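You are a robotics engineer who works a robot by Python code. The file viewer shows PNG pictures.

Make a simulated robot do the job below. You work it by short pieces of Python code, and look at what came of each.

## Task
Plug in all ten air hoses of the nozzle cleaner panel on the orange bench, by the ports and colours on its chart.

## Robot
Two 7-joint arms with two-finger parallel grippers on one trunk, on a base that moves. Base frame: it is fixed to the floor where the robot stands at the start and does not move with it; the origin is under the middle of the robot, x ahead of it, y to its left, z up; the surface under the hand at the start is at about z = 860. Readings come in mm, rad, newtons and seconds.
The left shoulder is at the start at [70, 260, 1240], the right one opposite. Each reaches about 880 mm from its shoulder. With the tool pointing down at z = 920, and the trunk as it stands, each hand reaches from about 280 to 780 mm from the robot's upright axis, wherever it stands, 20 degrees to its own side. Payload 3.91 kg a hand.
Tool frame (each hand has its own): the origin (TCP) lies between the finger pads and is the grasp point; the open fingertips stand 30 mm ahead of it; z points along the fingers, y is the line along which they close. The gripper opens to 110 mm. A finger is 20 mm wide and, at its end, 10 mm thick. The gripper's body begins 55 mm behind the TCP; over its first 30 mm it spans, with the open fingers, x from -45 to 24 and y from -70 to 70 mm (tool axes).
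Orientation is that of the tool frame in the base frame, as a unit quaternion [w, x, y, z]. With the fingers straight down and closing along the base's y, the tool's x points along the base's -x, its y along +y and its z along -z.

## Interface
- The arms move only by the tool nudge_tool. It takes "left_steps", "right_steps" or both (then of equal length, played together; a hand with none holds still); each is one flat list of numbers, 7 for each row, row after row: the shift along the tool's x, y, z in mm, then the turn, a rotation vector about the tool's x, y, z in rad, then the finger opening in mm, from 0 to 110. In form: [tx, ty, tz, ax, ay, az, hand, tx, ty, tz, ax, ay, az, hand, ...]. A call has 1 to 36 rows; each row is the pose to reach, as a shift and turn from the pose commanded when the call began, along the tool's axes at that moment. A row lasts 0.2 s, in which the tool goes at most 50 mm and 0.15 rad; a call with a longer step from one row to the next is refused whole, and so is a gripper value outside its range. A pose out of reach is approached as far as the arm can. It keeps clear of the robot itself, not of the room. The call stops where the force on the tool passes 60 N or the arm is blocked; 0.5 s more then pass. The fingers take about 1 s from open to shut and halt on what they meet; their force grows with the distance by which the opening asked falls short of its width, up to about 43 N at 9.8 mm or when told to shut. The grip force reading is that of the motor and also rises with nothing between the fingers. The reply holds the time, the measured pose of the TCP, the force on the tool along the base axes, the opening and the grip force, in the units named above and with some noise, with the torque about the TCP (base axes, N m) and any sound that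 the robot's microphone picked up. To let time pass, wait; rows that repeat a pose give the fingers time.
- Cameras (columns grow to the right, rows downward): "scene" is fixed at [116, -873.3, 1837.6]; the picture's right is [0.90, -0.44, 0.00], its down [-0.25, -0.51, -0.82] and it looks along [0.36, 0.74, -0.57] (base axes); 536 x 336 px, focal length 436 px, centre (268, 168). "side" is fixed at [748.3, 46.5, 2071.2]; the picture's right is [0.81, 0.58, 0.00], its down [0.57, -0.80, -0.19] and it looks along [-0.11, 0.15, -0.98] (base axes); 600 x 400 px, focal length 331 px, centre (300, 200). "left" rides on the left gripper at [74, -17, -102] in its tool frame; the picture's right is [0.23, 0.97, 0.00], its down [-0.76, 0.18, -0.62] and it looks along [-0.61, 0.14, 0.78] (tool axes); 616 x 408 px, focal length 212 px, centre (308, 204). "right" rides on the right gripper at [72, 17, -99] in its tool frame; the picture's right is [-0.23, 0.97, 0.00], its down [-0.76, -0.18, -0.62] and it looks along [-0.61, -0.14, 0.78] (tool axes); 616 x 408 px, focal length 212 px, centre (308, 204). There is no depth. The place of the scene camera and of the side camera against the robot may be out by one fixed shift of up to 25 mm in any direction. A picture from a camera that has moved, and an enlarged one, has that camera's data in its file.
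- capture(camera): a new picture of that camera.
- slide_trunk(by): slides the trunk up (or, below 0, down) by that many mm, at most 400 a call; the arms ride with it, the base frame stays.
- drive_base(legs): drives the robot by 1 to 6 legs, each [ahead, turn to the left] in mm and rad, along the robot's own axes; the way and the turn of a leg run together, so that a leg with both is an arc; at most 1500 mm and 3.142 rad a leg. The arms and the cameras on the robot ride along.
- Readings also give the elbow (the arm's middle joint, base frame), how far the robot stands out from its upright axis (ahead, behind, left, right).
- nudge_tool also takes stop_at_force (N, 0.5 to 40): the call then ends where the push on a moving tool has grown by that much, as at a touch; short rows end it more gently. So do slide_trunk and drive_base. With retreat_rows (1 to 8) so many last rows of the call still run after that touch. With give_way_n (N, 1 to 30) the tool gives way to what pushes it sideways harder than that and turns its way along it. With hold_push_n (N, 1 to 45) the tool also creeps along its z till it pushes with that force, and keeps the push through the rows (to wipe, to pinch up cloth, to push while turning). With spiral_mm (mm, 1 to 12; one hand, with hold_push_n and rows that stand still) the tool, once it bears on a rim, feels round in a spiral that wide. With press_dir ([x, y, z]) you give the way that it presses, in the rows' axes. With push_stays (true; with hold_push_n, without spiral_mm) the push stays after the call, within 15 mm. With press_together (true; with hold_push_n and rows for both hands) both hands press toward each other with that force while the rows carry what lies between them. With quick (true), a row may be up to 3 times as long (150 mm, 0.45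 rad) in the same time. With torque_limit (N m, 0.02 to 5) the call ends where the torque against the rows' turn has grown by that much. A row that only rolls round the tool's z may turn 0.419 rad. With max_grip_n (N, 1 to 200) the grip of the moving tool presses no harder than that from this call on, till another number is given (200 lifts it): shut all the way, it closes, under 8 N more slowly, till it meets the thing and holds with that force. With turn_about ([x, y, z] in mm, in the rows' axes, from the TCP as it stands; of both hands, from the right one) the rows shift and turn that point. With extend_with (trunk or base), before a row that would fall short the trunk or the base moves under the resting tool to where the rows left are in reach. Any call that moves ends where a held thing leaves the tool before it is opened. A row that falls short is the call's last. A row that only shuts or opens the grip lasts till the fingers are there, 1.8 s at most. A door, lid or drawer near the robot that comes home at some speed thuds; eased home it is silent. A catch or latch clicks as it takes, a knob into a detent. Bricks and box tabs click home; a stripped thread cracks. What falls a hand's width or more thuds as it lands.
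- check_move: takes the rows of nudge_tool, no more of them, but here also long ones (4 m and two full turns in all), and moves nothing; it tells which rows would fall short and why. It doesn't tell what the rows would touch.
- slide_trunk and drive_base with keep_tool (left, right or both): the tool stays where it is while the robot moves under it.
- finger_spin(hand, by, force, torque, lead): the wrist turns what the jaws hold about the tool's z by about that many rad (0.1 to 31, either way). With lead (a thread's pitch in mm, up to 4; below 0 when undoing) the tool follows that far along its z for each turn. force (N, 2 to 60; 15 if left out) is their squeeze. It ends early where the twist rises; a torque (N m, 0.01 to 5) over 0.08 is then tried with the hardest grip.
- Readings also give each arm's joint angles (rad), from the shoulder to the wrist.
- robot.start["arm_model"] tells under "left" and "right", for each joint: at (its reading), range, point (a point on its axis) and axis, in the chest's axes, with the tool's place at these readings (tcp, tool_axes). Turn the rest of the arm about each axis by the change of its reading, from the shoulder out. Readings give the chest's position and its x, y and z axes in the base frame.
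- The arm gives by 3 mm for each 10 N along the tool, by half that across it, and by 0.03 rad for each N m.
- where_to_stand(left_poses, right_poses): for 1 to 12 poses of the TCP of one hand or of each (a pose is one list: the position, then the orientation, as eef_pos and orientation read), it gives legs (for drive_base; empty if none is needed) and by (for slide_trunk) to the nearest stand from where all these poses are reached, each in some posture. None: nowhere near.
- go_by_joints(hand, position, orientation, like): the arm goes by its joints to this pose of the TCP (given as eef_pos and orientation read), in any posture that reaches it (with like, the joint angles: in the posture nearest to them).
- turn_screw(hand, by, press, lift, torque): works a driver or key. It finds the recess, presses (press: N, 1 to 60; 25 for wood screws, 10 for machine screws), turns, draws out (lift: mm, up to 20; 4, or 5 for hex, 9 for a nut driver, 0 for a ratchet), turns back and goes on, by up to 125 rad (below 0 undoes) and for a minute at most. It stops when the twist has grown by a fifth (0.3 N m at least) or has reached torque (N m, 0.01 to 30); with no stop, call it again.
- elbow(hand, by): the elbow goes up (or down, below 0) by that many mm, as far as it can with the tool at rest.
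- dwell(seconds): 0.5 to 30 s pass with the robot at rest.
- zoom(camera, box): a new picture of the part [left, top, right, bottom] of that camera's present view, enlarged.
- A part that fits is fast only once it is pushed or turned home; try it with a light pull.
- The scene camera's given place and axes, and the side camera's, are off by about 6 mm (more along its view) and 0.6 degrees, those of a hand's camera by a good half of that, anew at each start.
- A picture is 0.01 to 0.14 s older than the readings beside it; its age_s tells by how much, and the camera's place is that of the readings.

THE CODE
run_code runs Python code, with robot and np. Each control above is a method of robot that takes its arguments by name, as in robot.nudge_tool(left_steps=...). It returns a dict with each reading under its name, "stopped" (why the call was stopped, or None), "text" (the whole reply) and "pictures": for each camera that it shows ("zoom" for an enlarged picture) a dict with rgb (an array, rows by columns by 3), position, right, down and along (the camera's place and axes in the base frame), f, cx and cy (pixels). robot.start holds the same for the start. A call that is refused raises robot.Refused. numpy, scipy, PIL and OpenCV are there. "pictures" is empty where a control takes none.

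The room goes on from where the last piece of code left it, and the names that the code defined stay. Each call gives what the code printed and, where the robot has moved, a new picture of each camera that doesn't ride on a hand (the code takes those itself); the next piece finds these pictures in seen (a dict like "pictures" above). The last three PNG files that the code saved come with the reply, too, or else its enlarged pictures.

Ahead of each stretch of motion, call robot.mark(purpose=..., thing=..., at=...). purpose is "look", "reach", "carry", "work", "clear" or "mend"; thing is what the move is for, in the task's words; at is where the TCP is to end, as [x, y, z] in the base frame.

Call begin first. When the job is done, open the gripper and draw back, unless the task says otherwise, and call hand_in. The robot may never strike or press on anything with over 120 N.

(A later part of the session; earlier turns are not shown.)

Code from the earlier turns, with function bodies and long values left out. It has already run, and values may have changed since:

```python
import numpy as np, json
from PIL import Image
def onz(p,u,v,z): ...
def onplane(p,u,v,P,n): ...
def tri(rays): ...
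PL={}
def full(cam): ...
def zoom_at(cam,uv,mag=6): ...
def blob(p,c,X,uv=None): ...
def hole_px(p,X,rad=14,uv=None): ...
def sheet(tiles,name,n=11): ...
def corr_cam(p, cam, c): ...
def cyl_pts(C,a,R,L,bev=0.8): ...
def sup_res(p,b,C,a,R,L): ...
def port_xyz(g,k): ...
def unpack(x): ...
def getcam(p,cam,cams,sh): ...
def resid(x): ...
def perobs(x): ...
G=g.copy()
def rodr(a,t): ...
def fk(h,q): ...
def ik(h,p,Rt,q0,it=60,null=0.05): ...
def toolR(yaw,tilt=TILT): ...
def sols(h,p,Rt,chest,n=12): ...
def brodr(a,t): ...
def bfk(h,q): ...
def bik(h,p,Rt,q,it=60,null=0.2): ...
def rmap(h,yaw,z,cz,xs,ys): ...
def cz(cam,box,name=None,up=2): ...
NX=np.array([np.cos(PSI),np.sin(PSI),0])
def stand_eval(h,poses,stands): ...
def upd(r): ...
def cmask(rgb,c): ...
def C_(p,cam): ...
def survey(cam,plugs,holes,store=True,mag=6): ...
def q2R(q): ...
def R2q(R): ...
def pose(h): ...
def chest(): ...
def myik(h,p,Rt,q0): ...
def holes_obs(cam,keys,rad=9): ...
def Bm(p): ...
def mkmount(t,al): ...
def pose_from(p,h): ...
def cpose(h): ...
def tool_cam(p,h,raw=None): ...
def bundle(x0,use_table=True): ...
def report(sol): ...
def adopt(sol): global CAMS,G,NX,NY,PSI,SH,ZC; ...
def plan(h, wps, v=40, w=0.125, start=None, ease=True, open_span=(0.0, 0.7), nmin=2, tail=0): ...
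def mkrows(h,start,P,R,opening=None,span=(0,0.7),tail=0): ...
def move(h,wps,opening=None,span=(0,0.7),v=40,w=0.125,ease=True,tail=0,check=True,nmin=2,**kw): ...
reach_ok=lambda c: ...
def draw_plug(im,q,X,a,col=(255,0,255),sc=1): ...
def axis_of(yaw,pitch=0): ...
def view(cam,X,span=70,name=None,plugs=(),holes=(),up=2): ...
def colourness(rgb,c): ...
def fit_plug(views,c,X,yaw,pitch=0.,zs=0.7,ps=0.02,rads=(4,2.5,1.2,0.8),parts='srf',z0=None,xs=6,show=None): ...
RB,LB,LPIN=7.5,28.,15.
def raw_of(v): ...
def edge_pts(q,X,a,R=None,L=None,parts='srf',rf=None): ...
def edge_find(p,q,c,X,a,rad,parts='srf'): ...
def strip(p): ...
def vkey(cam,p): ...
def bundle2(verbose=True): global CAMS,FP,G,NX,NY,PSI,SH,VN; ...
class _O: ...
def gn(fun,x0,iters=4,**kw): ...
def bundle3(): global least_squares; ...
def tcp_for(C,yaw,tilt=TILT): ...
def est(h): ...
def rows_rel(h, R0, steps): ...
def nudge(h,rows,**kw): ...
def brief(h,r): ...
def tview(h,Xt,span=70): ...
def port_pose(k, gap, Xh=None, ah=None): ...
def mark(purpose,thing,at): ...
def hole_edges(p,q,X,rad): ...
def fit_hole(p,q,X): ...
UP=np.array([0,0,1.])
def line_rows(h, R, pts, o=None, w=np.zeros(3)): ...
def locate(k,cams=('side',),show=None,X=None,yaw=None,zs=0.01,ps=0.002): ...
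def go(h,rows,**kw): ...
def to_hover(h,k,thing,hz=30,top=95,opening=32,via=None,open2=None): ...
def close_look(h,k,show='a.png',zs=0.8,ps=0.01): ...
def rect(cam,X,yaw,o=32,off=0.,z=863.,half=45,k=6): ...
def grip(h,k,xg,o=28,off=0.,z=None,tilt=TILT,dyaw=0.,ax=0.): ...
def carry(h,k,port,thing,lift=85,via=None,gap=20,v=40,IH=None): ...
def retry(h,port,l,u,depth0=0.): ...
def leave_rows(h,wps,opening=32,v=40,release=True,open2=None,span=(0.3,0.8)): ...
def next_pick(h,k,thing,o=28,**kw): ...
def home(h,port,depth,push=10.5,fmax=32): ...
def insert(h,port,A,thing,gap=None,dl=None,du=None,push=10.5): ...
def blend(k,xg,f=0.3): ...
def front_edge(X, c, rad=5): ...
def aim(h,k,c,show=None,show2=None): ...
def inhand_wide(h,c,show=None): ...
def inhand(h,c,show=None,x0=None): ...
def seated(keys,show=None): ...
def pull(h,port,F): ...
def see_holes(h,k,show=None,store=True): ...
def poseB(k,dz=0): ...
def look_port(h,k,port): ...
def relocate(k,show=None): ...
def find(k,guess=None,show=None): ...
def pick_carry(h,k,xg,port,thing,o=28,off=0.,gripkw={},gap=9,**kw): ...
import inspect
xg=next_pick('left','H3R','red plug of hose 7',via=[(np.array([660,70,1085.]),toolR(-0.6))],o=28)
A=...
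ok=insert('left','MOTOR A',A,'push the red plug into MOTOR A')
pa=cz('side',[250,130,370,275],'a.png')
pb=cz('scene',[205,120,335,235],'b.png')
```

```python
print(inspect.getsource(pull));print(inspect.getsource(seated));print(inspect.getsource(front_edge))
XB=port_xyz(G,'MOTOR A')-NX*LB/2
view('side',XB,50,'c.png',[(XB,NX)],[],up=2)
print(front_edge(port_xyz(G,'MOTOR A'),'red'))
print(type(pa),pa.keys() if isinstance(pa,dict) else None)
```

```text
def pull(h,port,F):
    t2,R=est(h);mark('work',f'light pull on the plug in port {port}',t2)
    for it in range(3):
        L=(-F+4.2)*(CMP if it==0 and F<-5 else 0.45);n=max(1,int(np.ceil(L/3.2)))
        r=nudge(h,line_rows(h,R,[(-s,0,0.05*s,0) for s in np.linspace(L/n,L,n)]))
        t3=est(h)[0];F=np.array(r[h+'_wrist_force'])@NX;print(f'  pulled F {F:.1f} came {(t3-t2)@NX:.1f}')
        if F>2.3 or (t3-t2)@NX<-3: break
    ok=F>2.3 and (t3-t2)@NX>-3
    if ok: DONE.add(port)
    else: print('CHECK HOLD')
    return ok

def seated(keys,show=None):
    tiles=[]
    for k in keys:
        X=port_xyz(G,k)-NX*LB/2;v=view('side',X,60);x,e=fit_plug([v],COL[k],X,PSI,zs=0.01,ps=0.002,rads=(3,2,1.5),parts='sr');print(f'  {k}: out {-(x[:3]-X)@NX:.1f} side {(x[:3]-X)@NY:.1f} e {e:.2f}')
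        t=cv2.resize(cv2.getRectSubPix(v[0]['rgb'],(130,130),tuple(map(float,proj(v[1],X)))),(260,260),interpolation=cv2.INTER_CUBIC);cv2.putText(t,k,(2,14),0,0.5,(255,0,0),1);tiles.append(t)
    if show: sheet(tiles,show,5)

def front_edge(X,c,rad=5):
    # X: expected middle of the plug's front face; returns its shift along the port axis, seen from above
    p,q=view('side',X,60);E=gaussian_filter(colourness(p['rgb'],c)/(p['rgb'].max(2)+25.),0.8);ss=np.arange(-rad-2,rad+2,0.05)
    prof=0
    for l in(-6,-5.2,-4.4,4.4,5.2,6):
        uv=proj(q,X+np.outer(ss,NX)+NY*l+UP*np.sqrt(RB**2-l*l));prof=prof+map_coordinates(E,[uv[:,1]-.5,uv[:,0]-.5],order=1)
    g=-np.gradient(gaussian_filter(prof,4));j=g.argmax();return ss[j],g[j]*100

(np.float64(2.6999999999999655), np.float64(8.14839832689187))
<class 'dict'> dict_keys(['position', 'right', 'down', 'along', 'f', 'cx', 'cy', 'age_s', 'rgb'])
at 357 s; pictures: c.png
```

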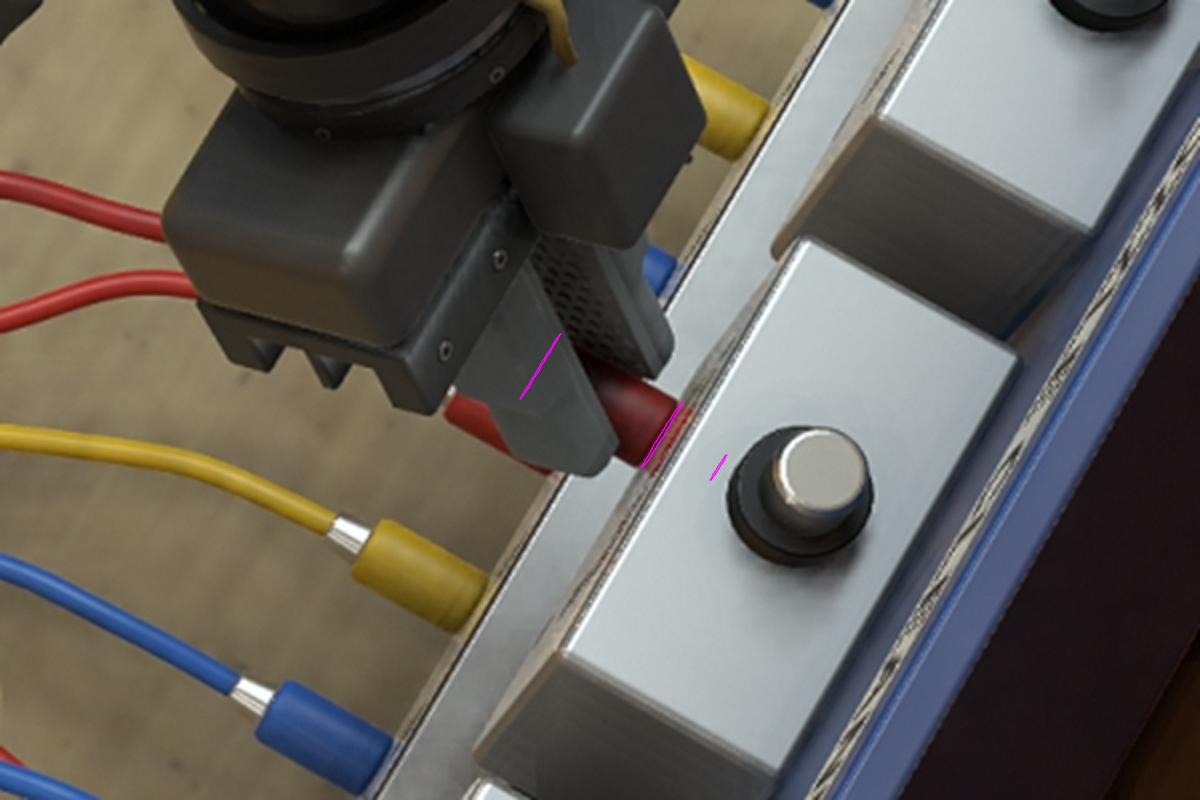

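```python
def ray(q,u,v):
    d=q['along']+q['right']*(u-q['cx'])/q['f']+q['down']*(v-q['cy'])/q['f'];return q['position'],d/np.linalg.norm(d)
def tri_poly(qa,A_,qb,B_):
    B_=np.array(B_,float);s=np.r_[0,np.cumsum(np.linalg.norm(np.diff(B_,axis=0),axis=1))];ss=np.arange(0,s[-1],1.)
    Bd=np.c_[np.interp(ss,s,B_[:,0]),np.interp(ss,s,B_[:,1])];out=[];j0=0
    for u,v in A_:
        o1,d1=ray(qa,u/2,v/2);best=[]
        for b in Bd:
            o2,d2=ray(qb,b[0]/2,b[1]/2);tt=np.linalg.lstsq(np.c_[d1,-d2],o2-o1,rcond=None)[0];p1=o1+d1*tt[0];p2=o2+d2*tt[1];best.append((np.linalg.norm(p1-p2),p1))
        e=np.array([b[0] for b in best]);loc=[j for j in range(len(e)) if e[j]<=e[max(j-1,0)] and e[j]<=e[min(j+1,len(e)-1)] and e[j]<8]
        out.append([(j,round(e[j],1),np.round(best[j][1])) for j in loc])
    return out
S9=[(722,515),(650,480),(600,463),(550,452),(500,448),(450,440),(435,405),(450,365),(490,322),(560,308),(640,297)]
C9=[(700,187),(640,220),(590,262),(550,325),(510,390),(470,440),(420,478),(385,481),(372,465),(390,430),(415,385),(440,350),(500,308),(570,270)]
for s_,o in zip(S9,tri_poly(pa,S9,pb,C9)): print(s_,o)
for uv in [(655,643),(540,800)]: print('chart foot',onz(pa,uv[0]/2,uv[1]/2,862))
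```

```text
(722, 515) [(0, np.float64(1.7), array([ 740.,  191., 1047.]))]
(650, 480) [(68, np.float64(0.2), array([ 696.,  184., 1041.]))]
(600, 463) [(121, np.float64(0.1), array([ 667.,  177., 1031.]))]
(550, 452) [(189, np.float64(0.1), array([ 638.,  169., 1008.])), (751, np.float64(0.0), array([ 640.,  165., 1034.]))]
(500, 448) [(252, np.float64(0.1), array([611., 156., 988.])), (722, np.float64(0.1), array([ 616.,  150., 1042.]))]
(450, 440) [(321, np.float64(0.1), array([581., 144., 966.])), (687, np.float64(0.1), array([ 591.,  136., 1047.]))]
(435, 405) [(393, np.float64(0.2), array([555., 161., 930.])), (629, np.float64(0.1), array([ 569.,  150., 1024.]))]
(450, 365) [(436, np.float64(0.2), array([543., 191., 903.])), (563, np.float64(0.0), array([555., 181., 977.]))]
(490, 322) [(468, np.float64(1.1), array([544., 232., 885.]))]
(560, 308) [(451, np.float64(0.1), array([570., 277., 833.])), (519, np.float64(0.0), array([576., 267., 883.]))]
(640, 297) [(427, np.float64(0.0), array([605., 327., 783.])), (585, np.float64(0.0), array([615., 303., 889.]))]
chart foot [754.59 124.88 862.  ]
chart foot [752.01  -0.26 862.  ]
at 357 s; pictures: none, as the robot has not moved
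```

```python
h='left';k='H2R';pl=PL[k];t,R=est(h);ph,Rh=tcp_for(pl['X']+[0,0,28],pl['yaw'])
wps=[(t-NX*28+UP*32,R),(np.array([630,380,1135.]),toolR(-0.25)),(np.array([590,150,1120.]),toolR(-0.7)),(np.array([595,45,1010.]),toolR(pl['yaw']+0.03)),(np.array([615,62,938.]),Rh),(np.array([640,100,923.]),Rh),(ph,Rh)]
rows=leave_rows(h,wps,32,v=38);print(len(rows)//7)
c=robot.check_move(left_steps=rows);print(c['text'][:300])
if reach_ok(c):
    mark('reach','red plug of hose 4',tcp_for(pl['X'],pl['yaw'])[0]);nudge(h,rows)
    xg,e=close_look(h,k,'h.png')
    im=Image.new('RGB',(1680,600));im.paste(Image.open('h.png'),(0,0));im.paste(Image.fromarray(np.hstack([rect(h,xg[:3],xg[3],28),rect('scene',xg[:3],xg[3],28)])),(600,0));im.save('a.png')
    cz('side',[250,150,370,275],'b.png');cz('scene',[205,120,335,235],'c.png')
```

```text
24
every row is in reach
  t=362.8 pos=[654.1, 117.1, 919.4] F=[-0.6, -0.4, 0.1] T=[0.0, -0.04, 0.05] open=32.6 grip=0.1 q=[1.019, 0.719, -1.468, 1.484, -0.642, -0.33, 1.377]
  H2R close: along -3.7 across -0.4 up 1.2 yaw 0.5 pitch -0.9 e 0.47
at 363 s; pictures: scene, side, a.png, b.png, c.png
```

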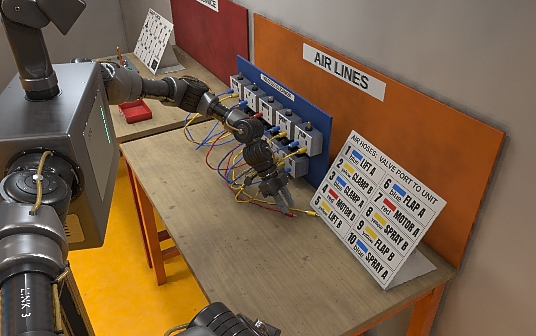

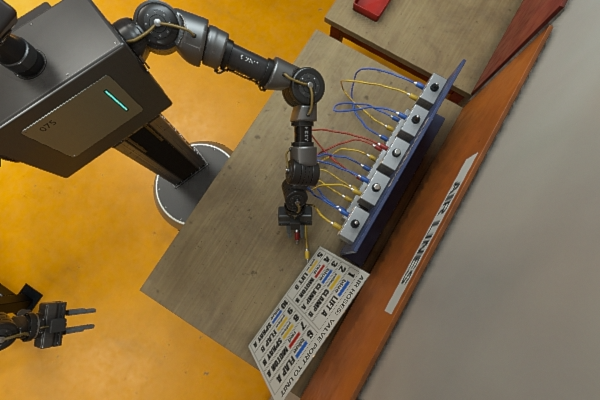

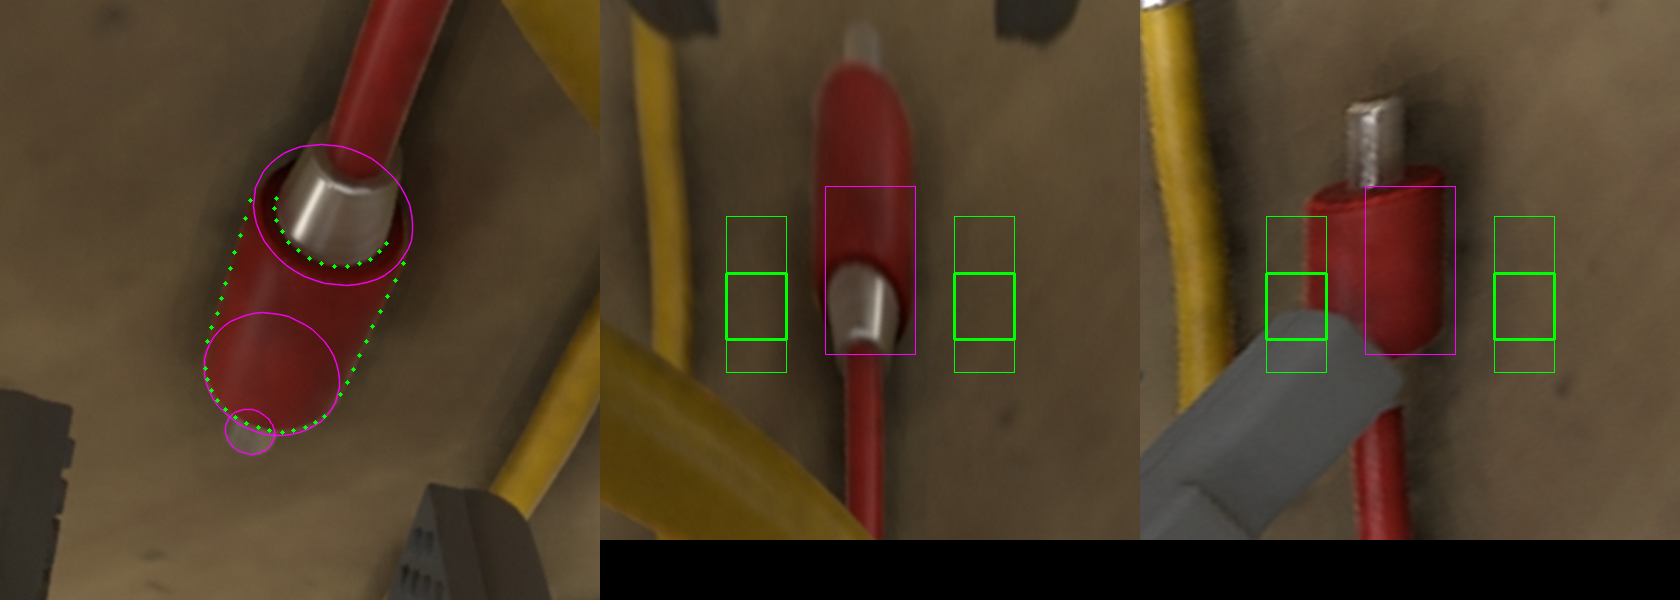

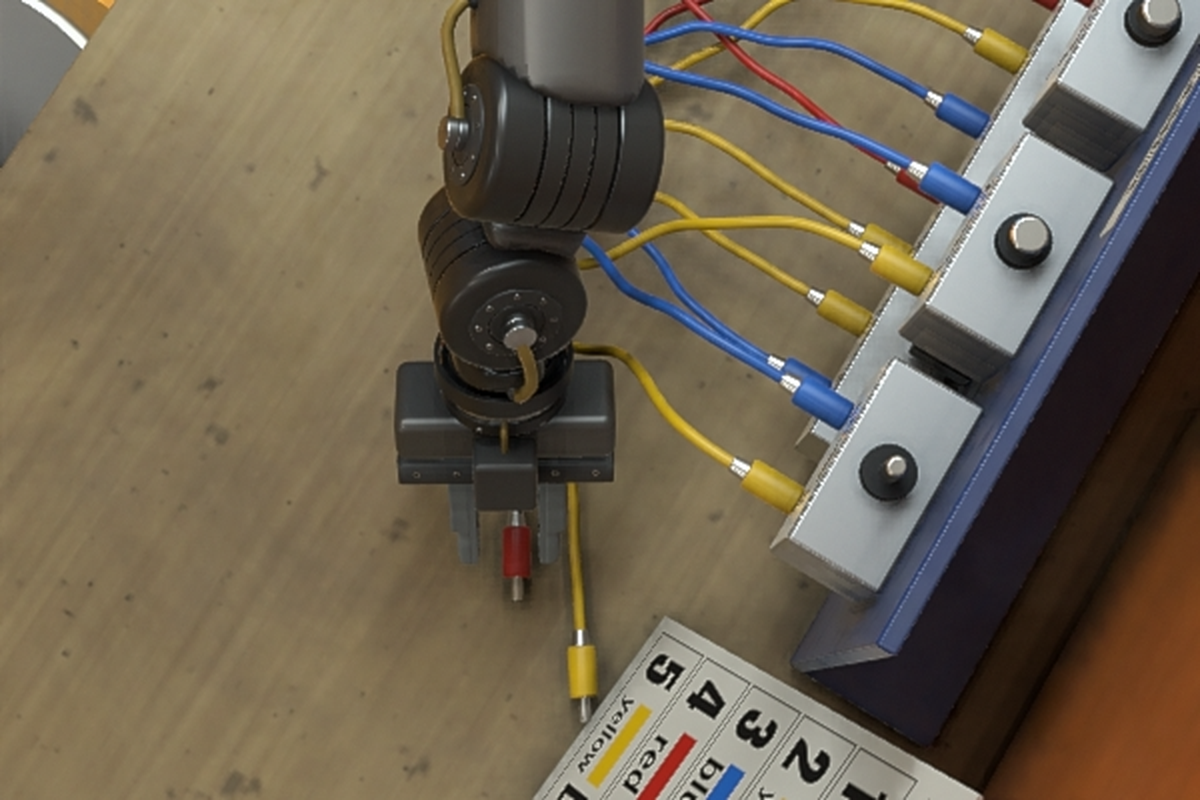

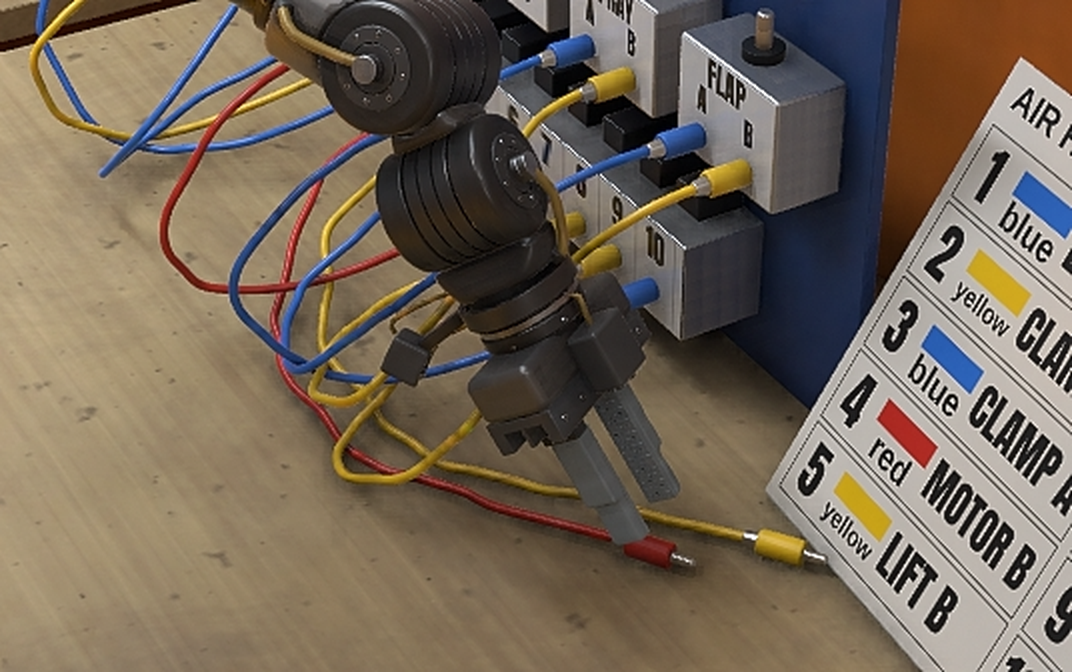

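```python
A=pick_carry('left','H2R',blend('H2R',xg,0.4),'MOTOR B','red plug of hose 4 to MOTOR B',o=27,gap=9,v=30,
  via=[(np.array([618,88,945.]),toolR(-0.95)),(np.array([540,92,968.]),toolR(-0.97)),(np.array([458,175,962.]),toolR(-0.92)),(np.array([425,330,978.]),toolR(-0.6)),(np.array([470,425,1040.]),toolR(-0.25)),(np.array([585,437,1082.]),toolR(0.02))])
```

```text
t=364.7 pos=[656.9, 119.6, 893.0] F=[0.0, -1.0, 1.1] T=[0.12, -0.02, -0.01] open=26.2 grip=0.1 q=[0.977, 0.693, -1.473, 1.408, -0.59, -0.304, 1.328]
  t=365.5 pos=[656.8, 119.7, 893.0] F=[0.4, -0.1, 1.1] T=[0.09, 0.01, 0.05] open=13.3 grip=42.5 q=[0.974, 0.695, -1.473, 1.414, -0.581, -0.312, 1.325]
   > left_mean force: [0.02, -0.32, 0.74]
   > right_mean force: [-0.11, -0.1, 0.02]
  in hand: axial 1.4 up -1.7 side 0.0 pitch(down+) -0.8 yaw -0.5 cost 3.3
  t=371.9 pos=[699.5, 442.8, 1071.0] F=[1.5, -0.1, -1.2] T=[0.0, 0.02, 0.03] open=13.3 grip=42.7 q=[0.969, 1.223, -0.99, 1.635, -1.103, -0.52, 2.098]
  in hand: axial 1.0 up -1.6 side -0.0 pitch(down+) -0.7 yaw -0.3 cost 0.7
  holes [('LIFT B', 1.6, -1.1, 3.7, 48), ('MOTOR B', 1.6, -1.1, 3.58, 22)]
  gap hand 9.6 top 9.8 (5.3) -> ahead 9.8 left 0.1 up 1.2; plug yaw off -0.0 pitch up -0.2; holes 2
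at 372 s; pictures: scene, side, a.png, c.png
```

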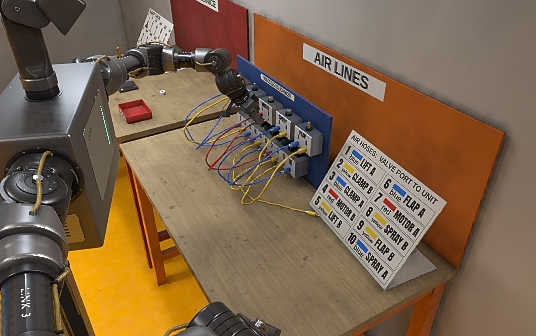

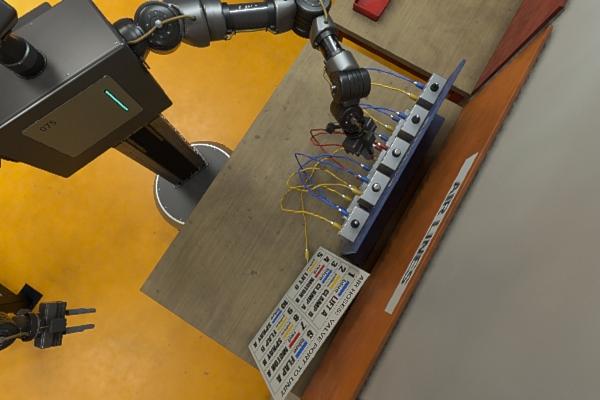

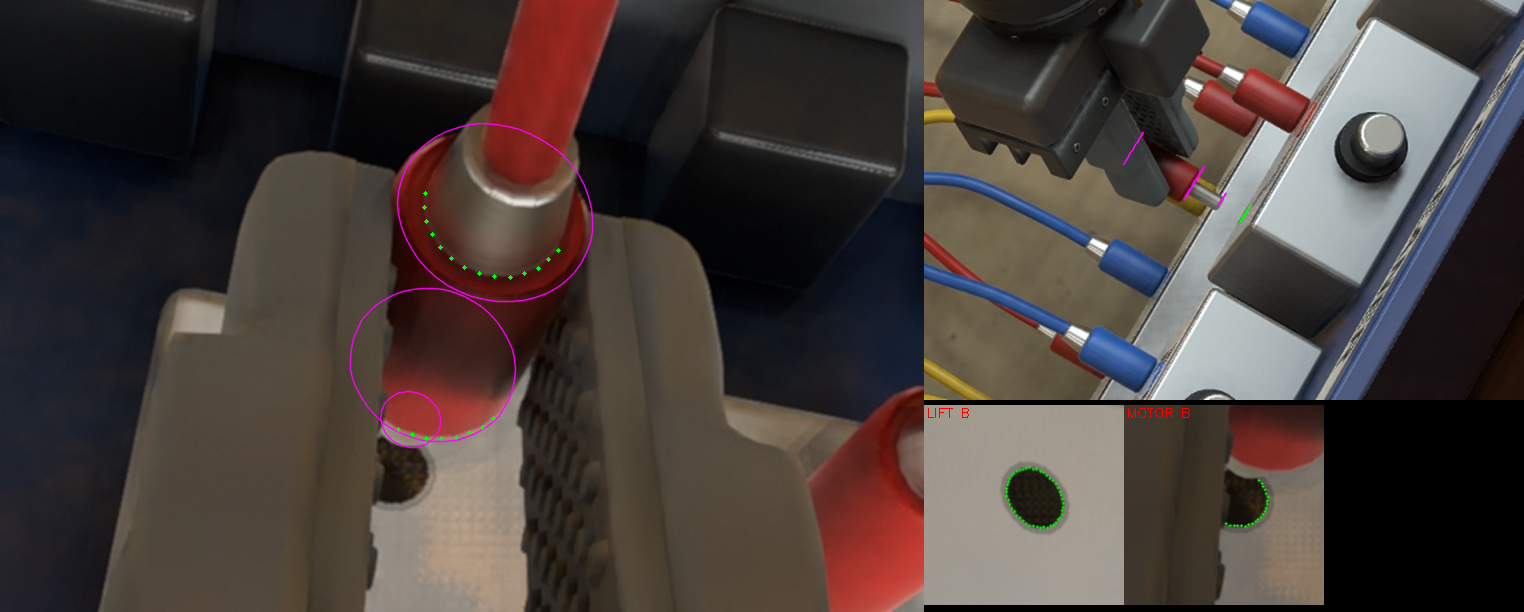

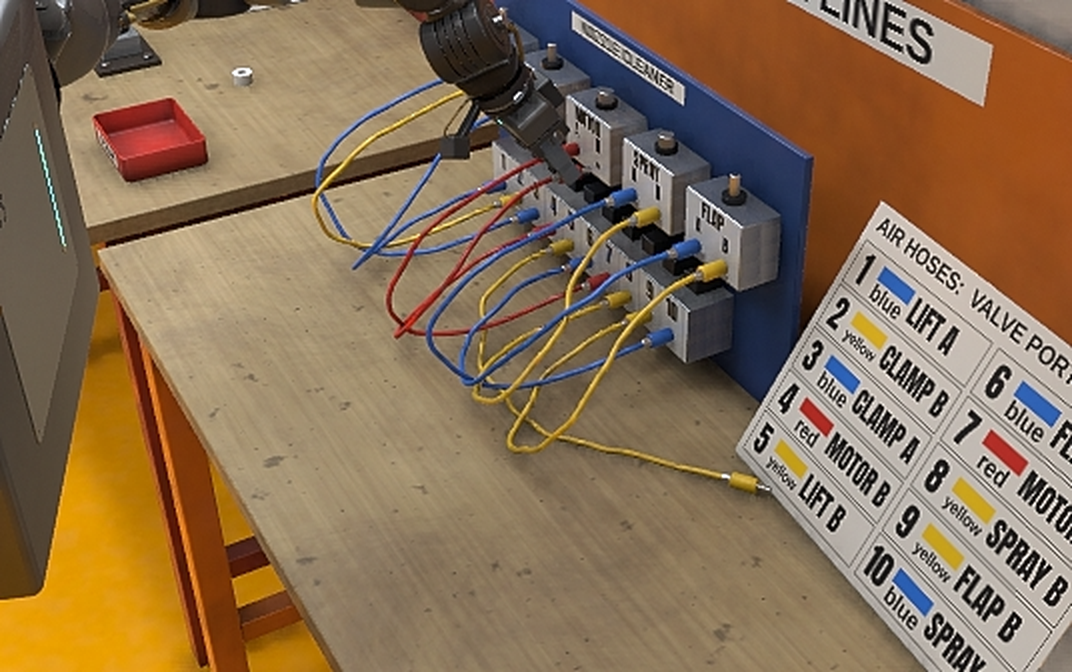

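```python
ok=insert('left','MOTOR B',A,'push the red plug into MOTOR B')
print(ok)
print(find('H1R'),PL['H1R'])
pa=cz('side',[265,180,375,280],'a.png');pb=cz('scene',[225,130,345,235],'b.png')
view('side',PL['H1R']['X'],70,'c.png',[(PL['H1R']['X'],axis_of(PL['H1R']['yaw']))],[],up=2);
```

```text
t=373.8 pos=[713.9, 444.4, 1072.7] F=[-4.6, -0.9, 0.3] T=[-0.02, 0.09, -0.02] open=13.3 grip=42.8 q=[0.993, 1.19, -0.986, 1.56, -1.108, -0.508, 2.051]
  depth 4.8 F -4.7 side -0.6
  t=375.5 pos=[724.0, 444.6, 1074.4] F=[-22.0, -2.1, 0.8] T=[-0.09, 0.37, 0.04] open=13.3 grip=43.2 q=[1.059, 1.164, -1.047, 1.489, -1.108, -0.478, 2.023]
   > heard: snap
  pressed 10.6 F -22.1 snap True
  t=376.9 pos=[723.8, 443.5, 1071.7] F=[5.8, 0.5, -1.0] T=[0.01, -0.09, 0.01] open=13.3 grip=43.5 q=[1.038, 1.189, -1.04, 1.543, -1.086, -0.499, 2.049]
  pulled F 5.8 came -1.1
True
  H1R at [734.6   73.58 867.5 ] yaw [-50.64   0.  ] moved 0.0 e 0.15
True {'c': 'yellow', 'X': array([734.6 ,  73.58, 867.5 ]), 'yaw': np.float64(-0.8838975804770182), 'X0': array([692.48, 149.63, 867.5 ]), 'yaw0': np.float64(-1.4956058535485794), 'moved': True}
at 377 s; pictures: scene, side, a.png, b.png, c.png
```

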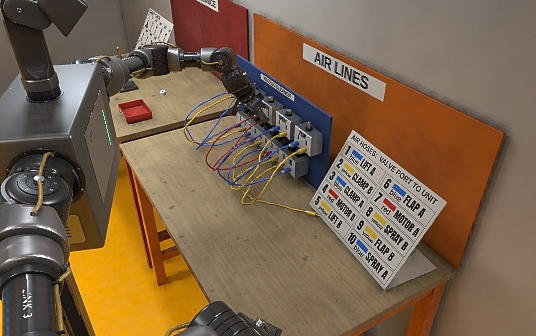

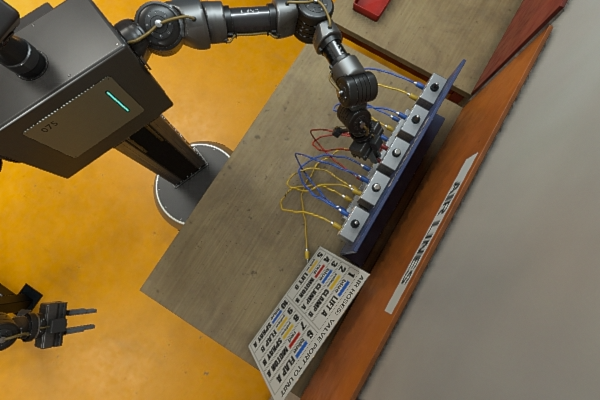

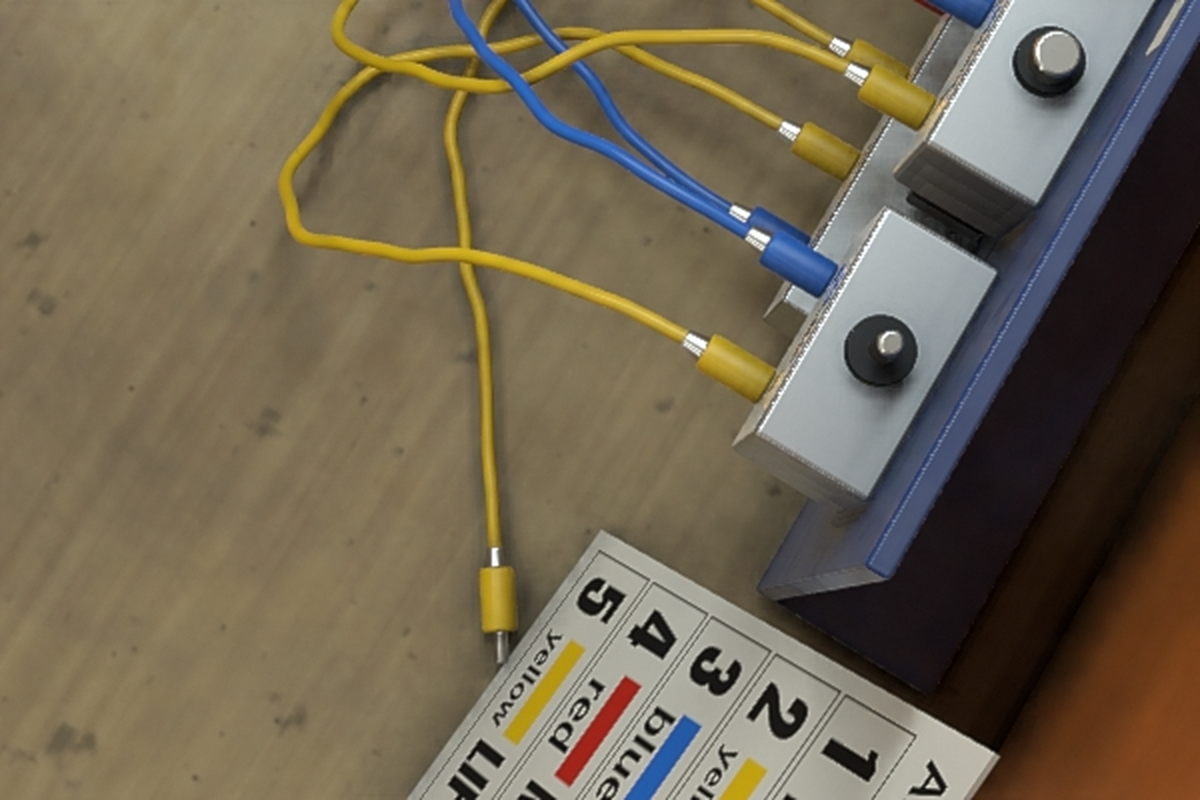

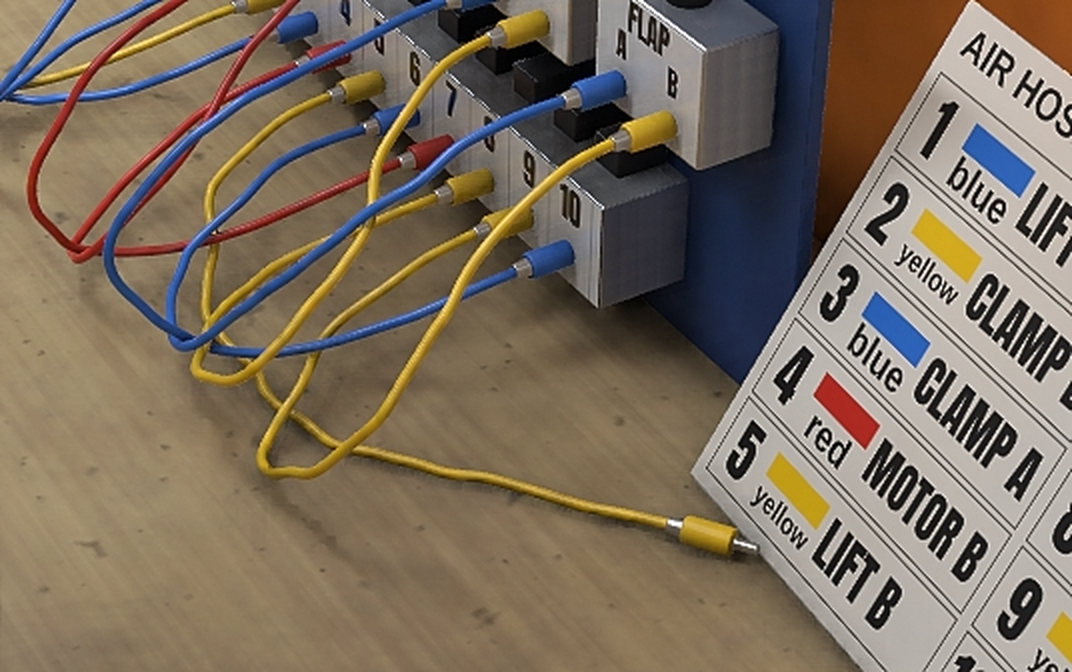

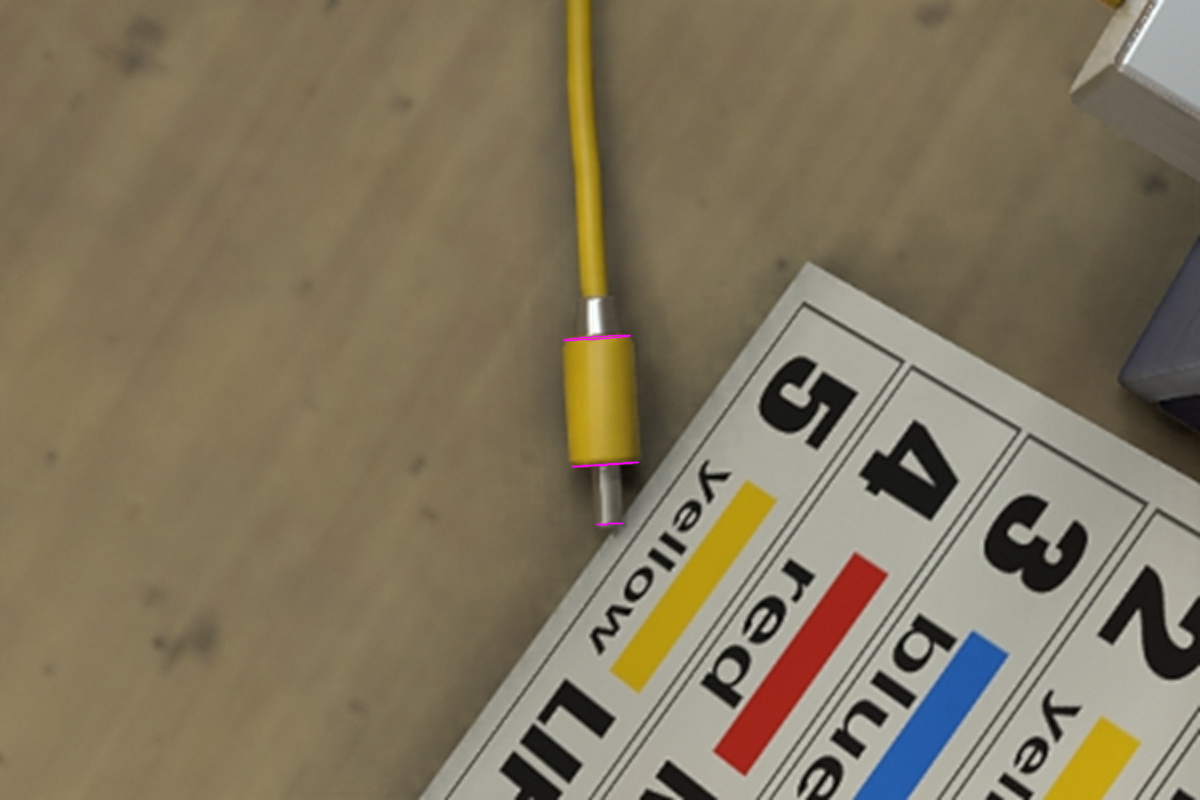

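```python
def tri2(qa,ua,qb,ub):
    o1,d1=ray(qa,ua[0]/2,ua[1]/2);o2,d2=ray(qb,ub[0]/2,ub[1]/2);tt=np.linalg.lstsq(np.c_[d1,-d2],o2-o1,rcond=None)[0];return o1+d1*tt[0],np.linalg.norm(o1+d1*tt[0]-o2-d2*tt[1])
c0=tri2(pa,(603,530),pb,(691,473));c1=tri2(pa,(998,757),pb,(977,1));print('chart',c0,c1,np.degrees(np.arctan2(*(c1[0]-c0[0])[[0,2]])))
print('FLAP corner',tri2(pa,(733,446),pb,(697,169)))
h='left';k='H1R';pl=PL[k];t,R=est(h);ph,Rh=tcp_for(pl['X']+[0,0,26]-axis_of(pl['yaw'])*2,pl['yaw'])
wps=[(t-NX*28+UP*32,R),(np.array([640,330,1135.]),toolR(-0.25)),(np.array([625,120,1120.]),toolR(-0.65)),(np.array([660,8,1010.]),toolR(pl['yaw']+0.02)),(np.array([690,18,932.]),Rh),(np.array([712,62,919.]),Rh),(ph,Rh)]
rows=leave_rows(h,wps,32,v=38,open2=24);print(len(rows)//7)
c=robot.check_move(left_steps=rows);print(c['text'][:300])
print('MOTOR B front',front_edge(port_xyz(G,'MOTOR B'),'red'))
XB=port_xyz(G,'MOTOR B')-NX*LB/2
view('side',XB,50,'c.png',[(XB,NX)],[],up=2);
```

```text
chart (array([755.07, 126.3 , 865.65]), np.float64(0.6730798047936282)) (array([ 905.79,  122.17, 1124.43]), np.float64(0.22672298732961577)) 30.217503520013683
FLAP corner (array([ 774.03,  169.39, 1032.54]), np.float64(0.3789283806268816))
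24
every row is in reach
MOTOR B front (np.float64(-0.6000000000000227), np.float64(4.897111775821983))
at 377 s; pictures: scene, side, c.png
```

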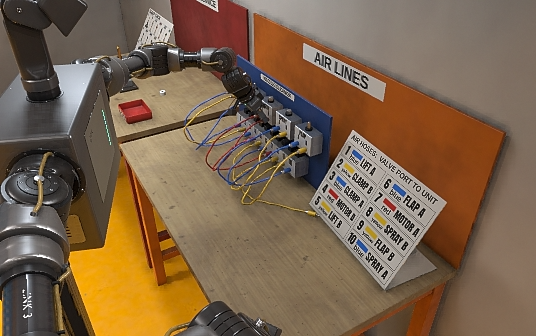

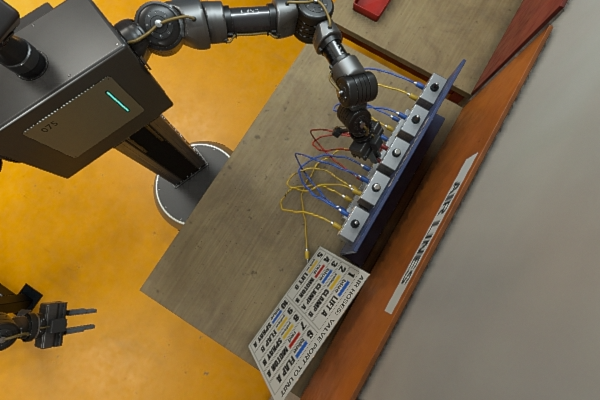

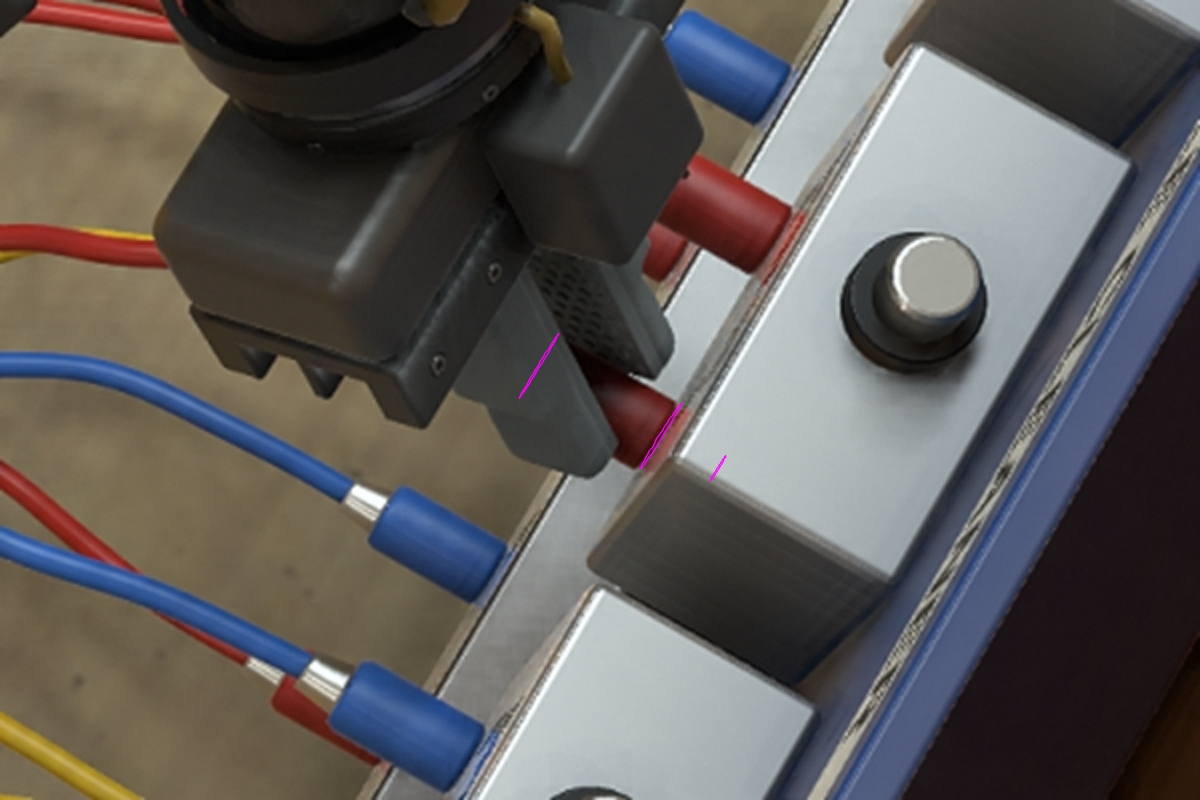

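```python
rows=leave_rows(h,wps,32,v=38,open2=24)
mark('reach','yellow plug of hose 5',tcp_for(pl['X'],pl['yaw'])[0]);nudge(h,rows)
xg,e=close_look(h,k,'h.png')
im=Image.new('RGB',(1680,600));im.paste(Image.open('h.png'),(0,0));im.paste(Image.fromarray(np.hstack([rect(h,xg[:3],xg[3],22),rect('scene',xg[:3],xg[3],22)])),(600,0));im.save('a.png')
cz('side',[265,180,375,280],'b.png');cz('scene',[225,130,345,235],'c.png');
```

```text
t=382.3 pos=[721.9, 87.5, 919.9] F=[-0.5, 0.0, 0.1] T=[0.02, 0.01, -0.03] open=25.0 grip=0.0 q=[1.108, 0.548, -1.511, 1.148, -0.648, -0.197, 1.367]
  H1R close: along -1.7 across 1.3 up 0.4 yaw -0.4 pitch -0.3 e 0.29
at 383 s; pictures: scene, side, a.png, b.png, c.png
```

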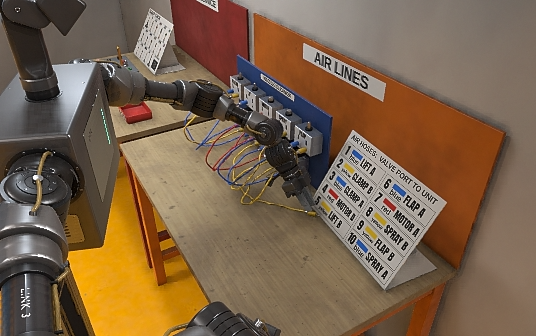

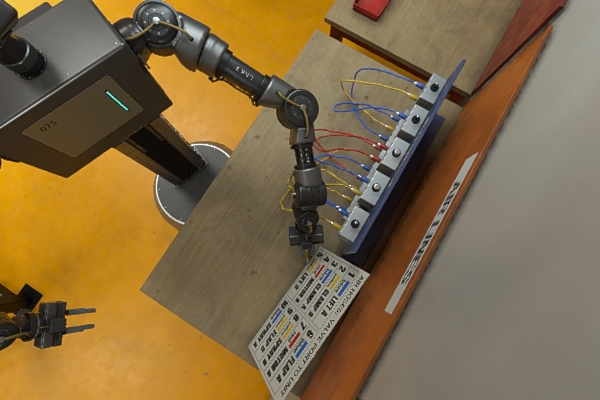

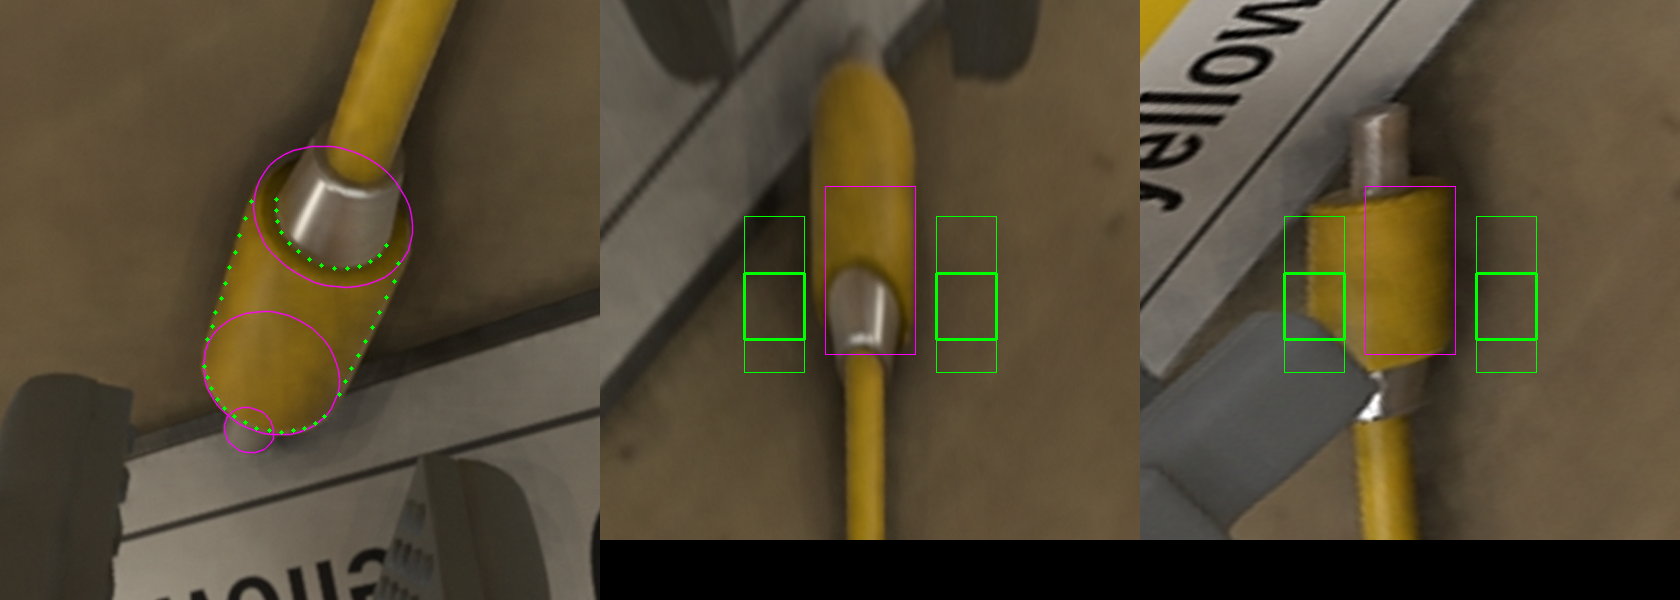

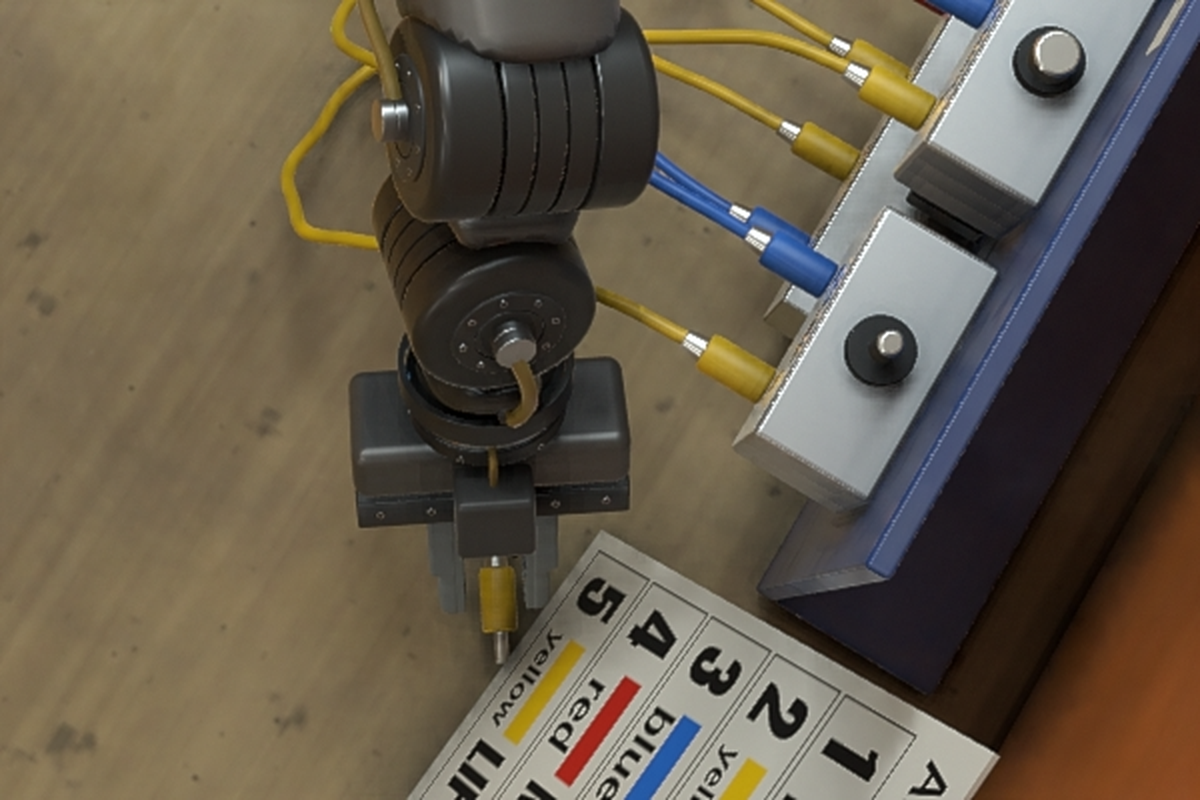

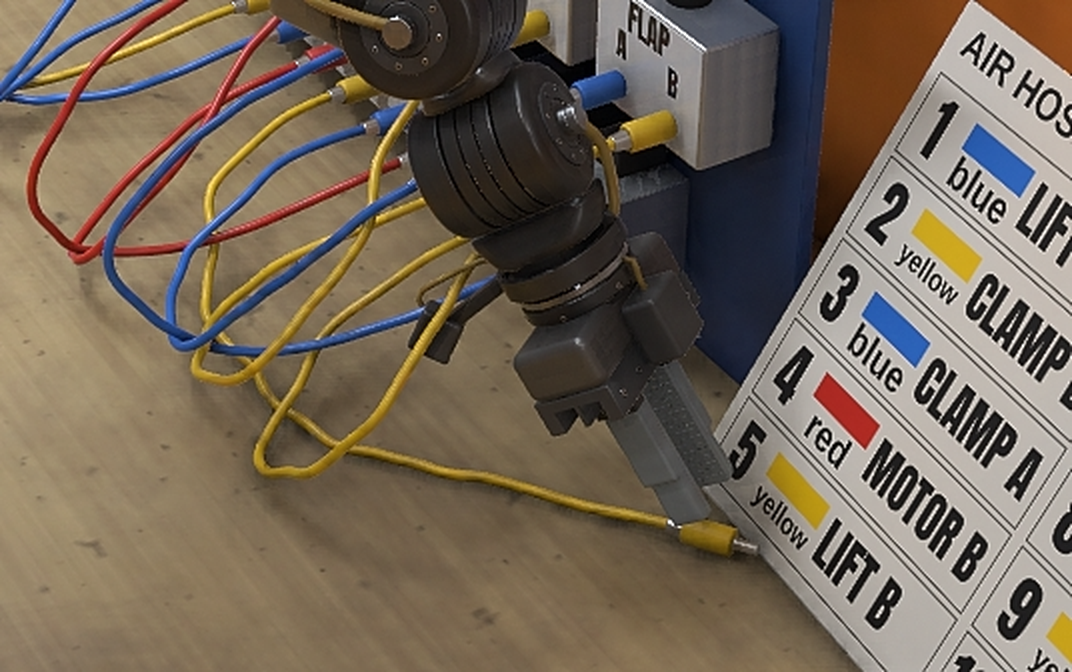

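```python
A=pick_carry('left','H1R',blend('H1R',xg,0.6),'LIFT B','yellow plug of hose 5 to LIFT B',o=22,off=-0.8,gripkw=dict(ax=-1.0),gap=9,v=32,
  via=[(np.array([708,56,926.]),toolR(-0.885)),(np.array([672,22,932.]),toolR(-0.89)),(np.array([595,30,946.]),toolR(-0.93)),(np.array([515,85,960.]),toolR(-0.96)),(np.array([452,180,962.]),toolR(-0.92)),(np.array([420,340,970.]),toolR(-0.62)),(np.array([420,490,992.]),toolR(-0.35)),(np.array([470,550,1045.]),toolR(-0.12)),(np.array([580,559,1083.]),toolR(0.04))])
```

```text
t=384.4 pos=[722.6, 87.3, 890.8] F=[-0.1, 0.4, 0.0] T=[-0.02, 0.01, 0.0] open=22.2 grip=0.1 q=[1.07, 0.508, -1.522, 1.052, -0.6, -0.157, 1.312]
  t=385.0 pos=[723.2, 87.5, 891.3] F=[-0.3, 0.0, -0.1] T=[0.01, -0.03, 0.02] open=13.9 grip=43.5 q=[1.07, 0.51, -1.518, 1.051, -0.6, -0.147, 1.311]
   > left_mean force: [0.14, -0.02, 0.27]
   > right_mean force: [0.27, 0.25, 0.07]
  in hand: axial 2.1 up -0.0 side -0.0 pitch(down+) -0.5 yaw -0.4 cost 1.5
  t=392.7 pos=[689.6, 566.8, 1072.7] F=[0.6, -0.3, 0.7] T=[-0.01, 0.0, 0.02] open=12.9 grip=43.0 q=[0.756, 1.395, -0.848, 1.466, -0.915, -0.3, 1.817]
  in hand: axial 1.4 up -0.5 side -0.1 pitch(down+) -0.4 yaw -0.5 cost 1.0
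  holes [('LIFT B', 0.8, -0.5, 3.72, 17)]
  gap hand 9.0 top 10.2 (7.0) -> ahead 10.0 left 0.8 up -1.8; plug yaw off 0.3 pitch up 0.2; holes 1
at 393 s; pictures: scene, side, a.png, c.png
```

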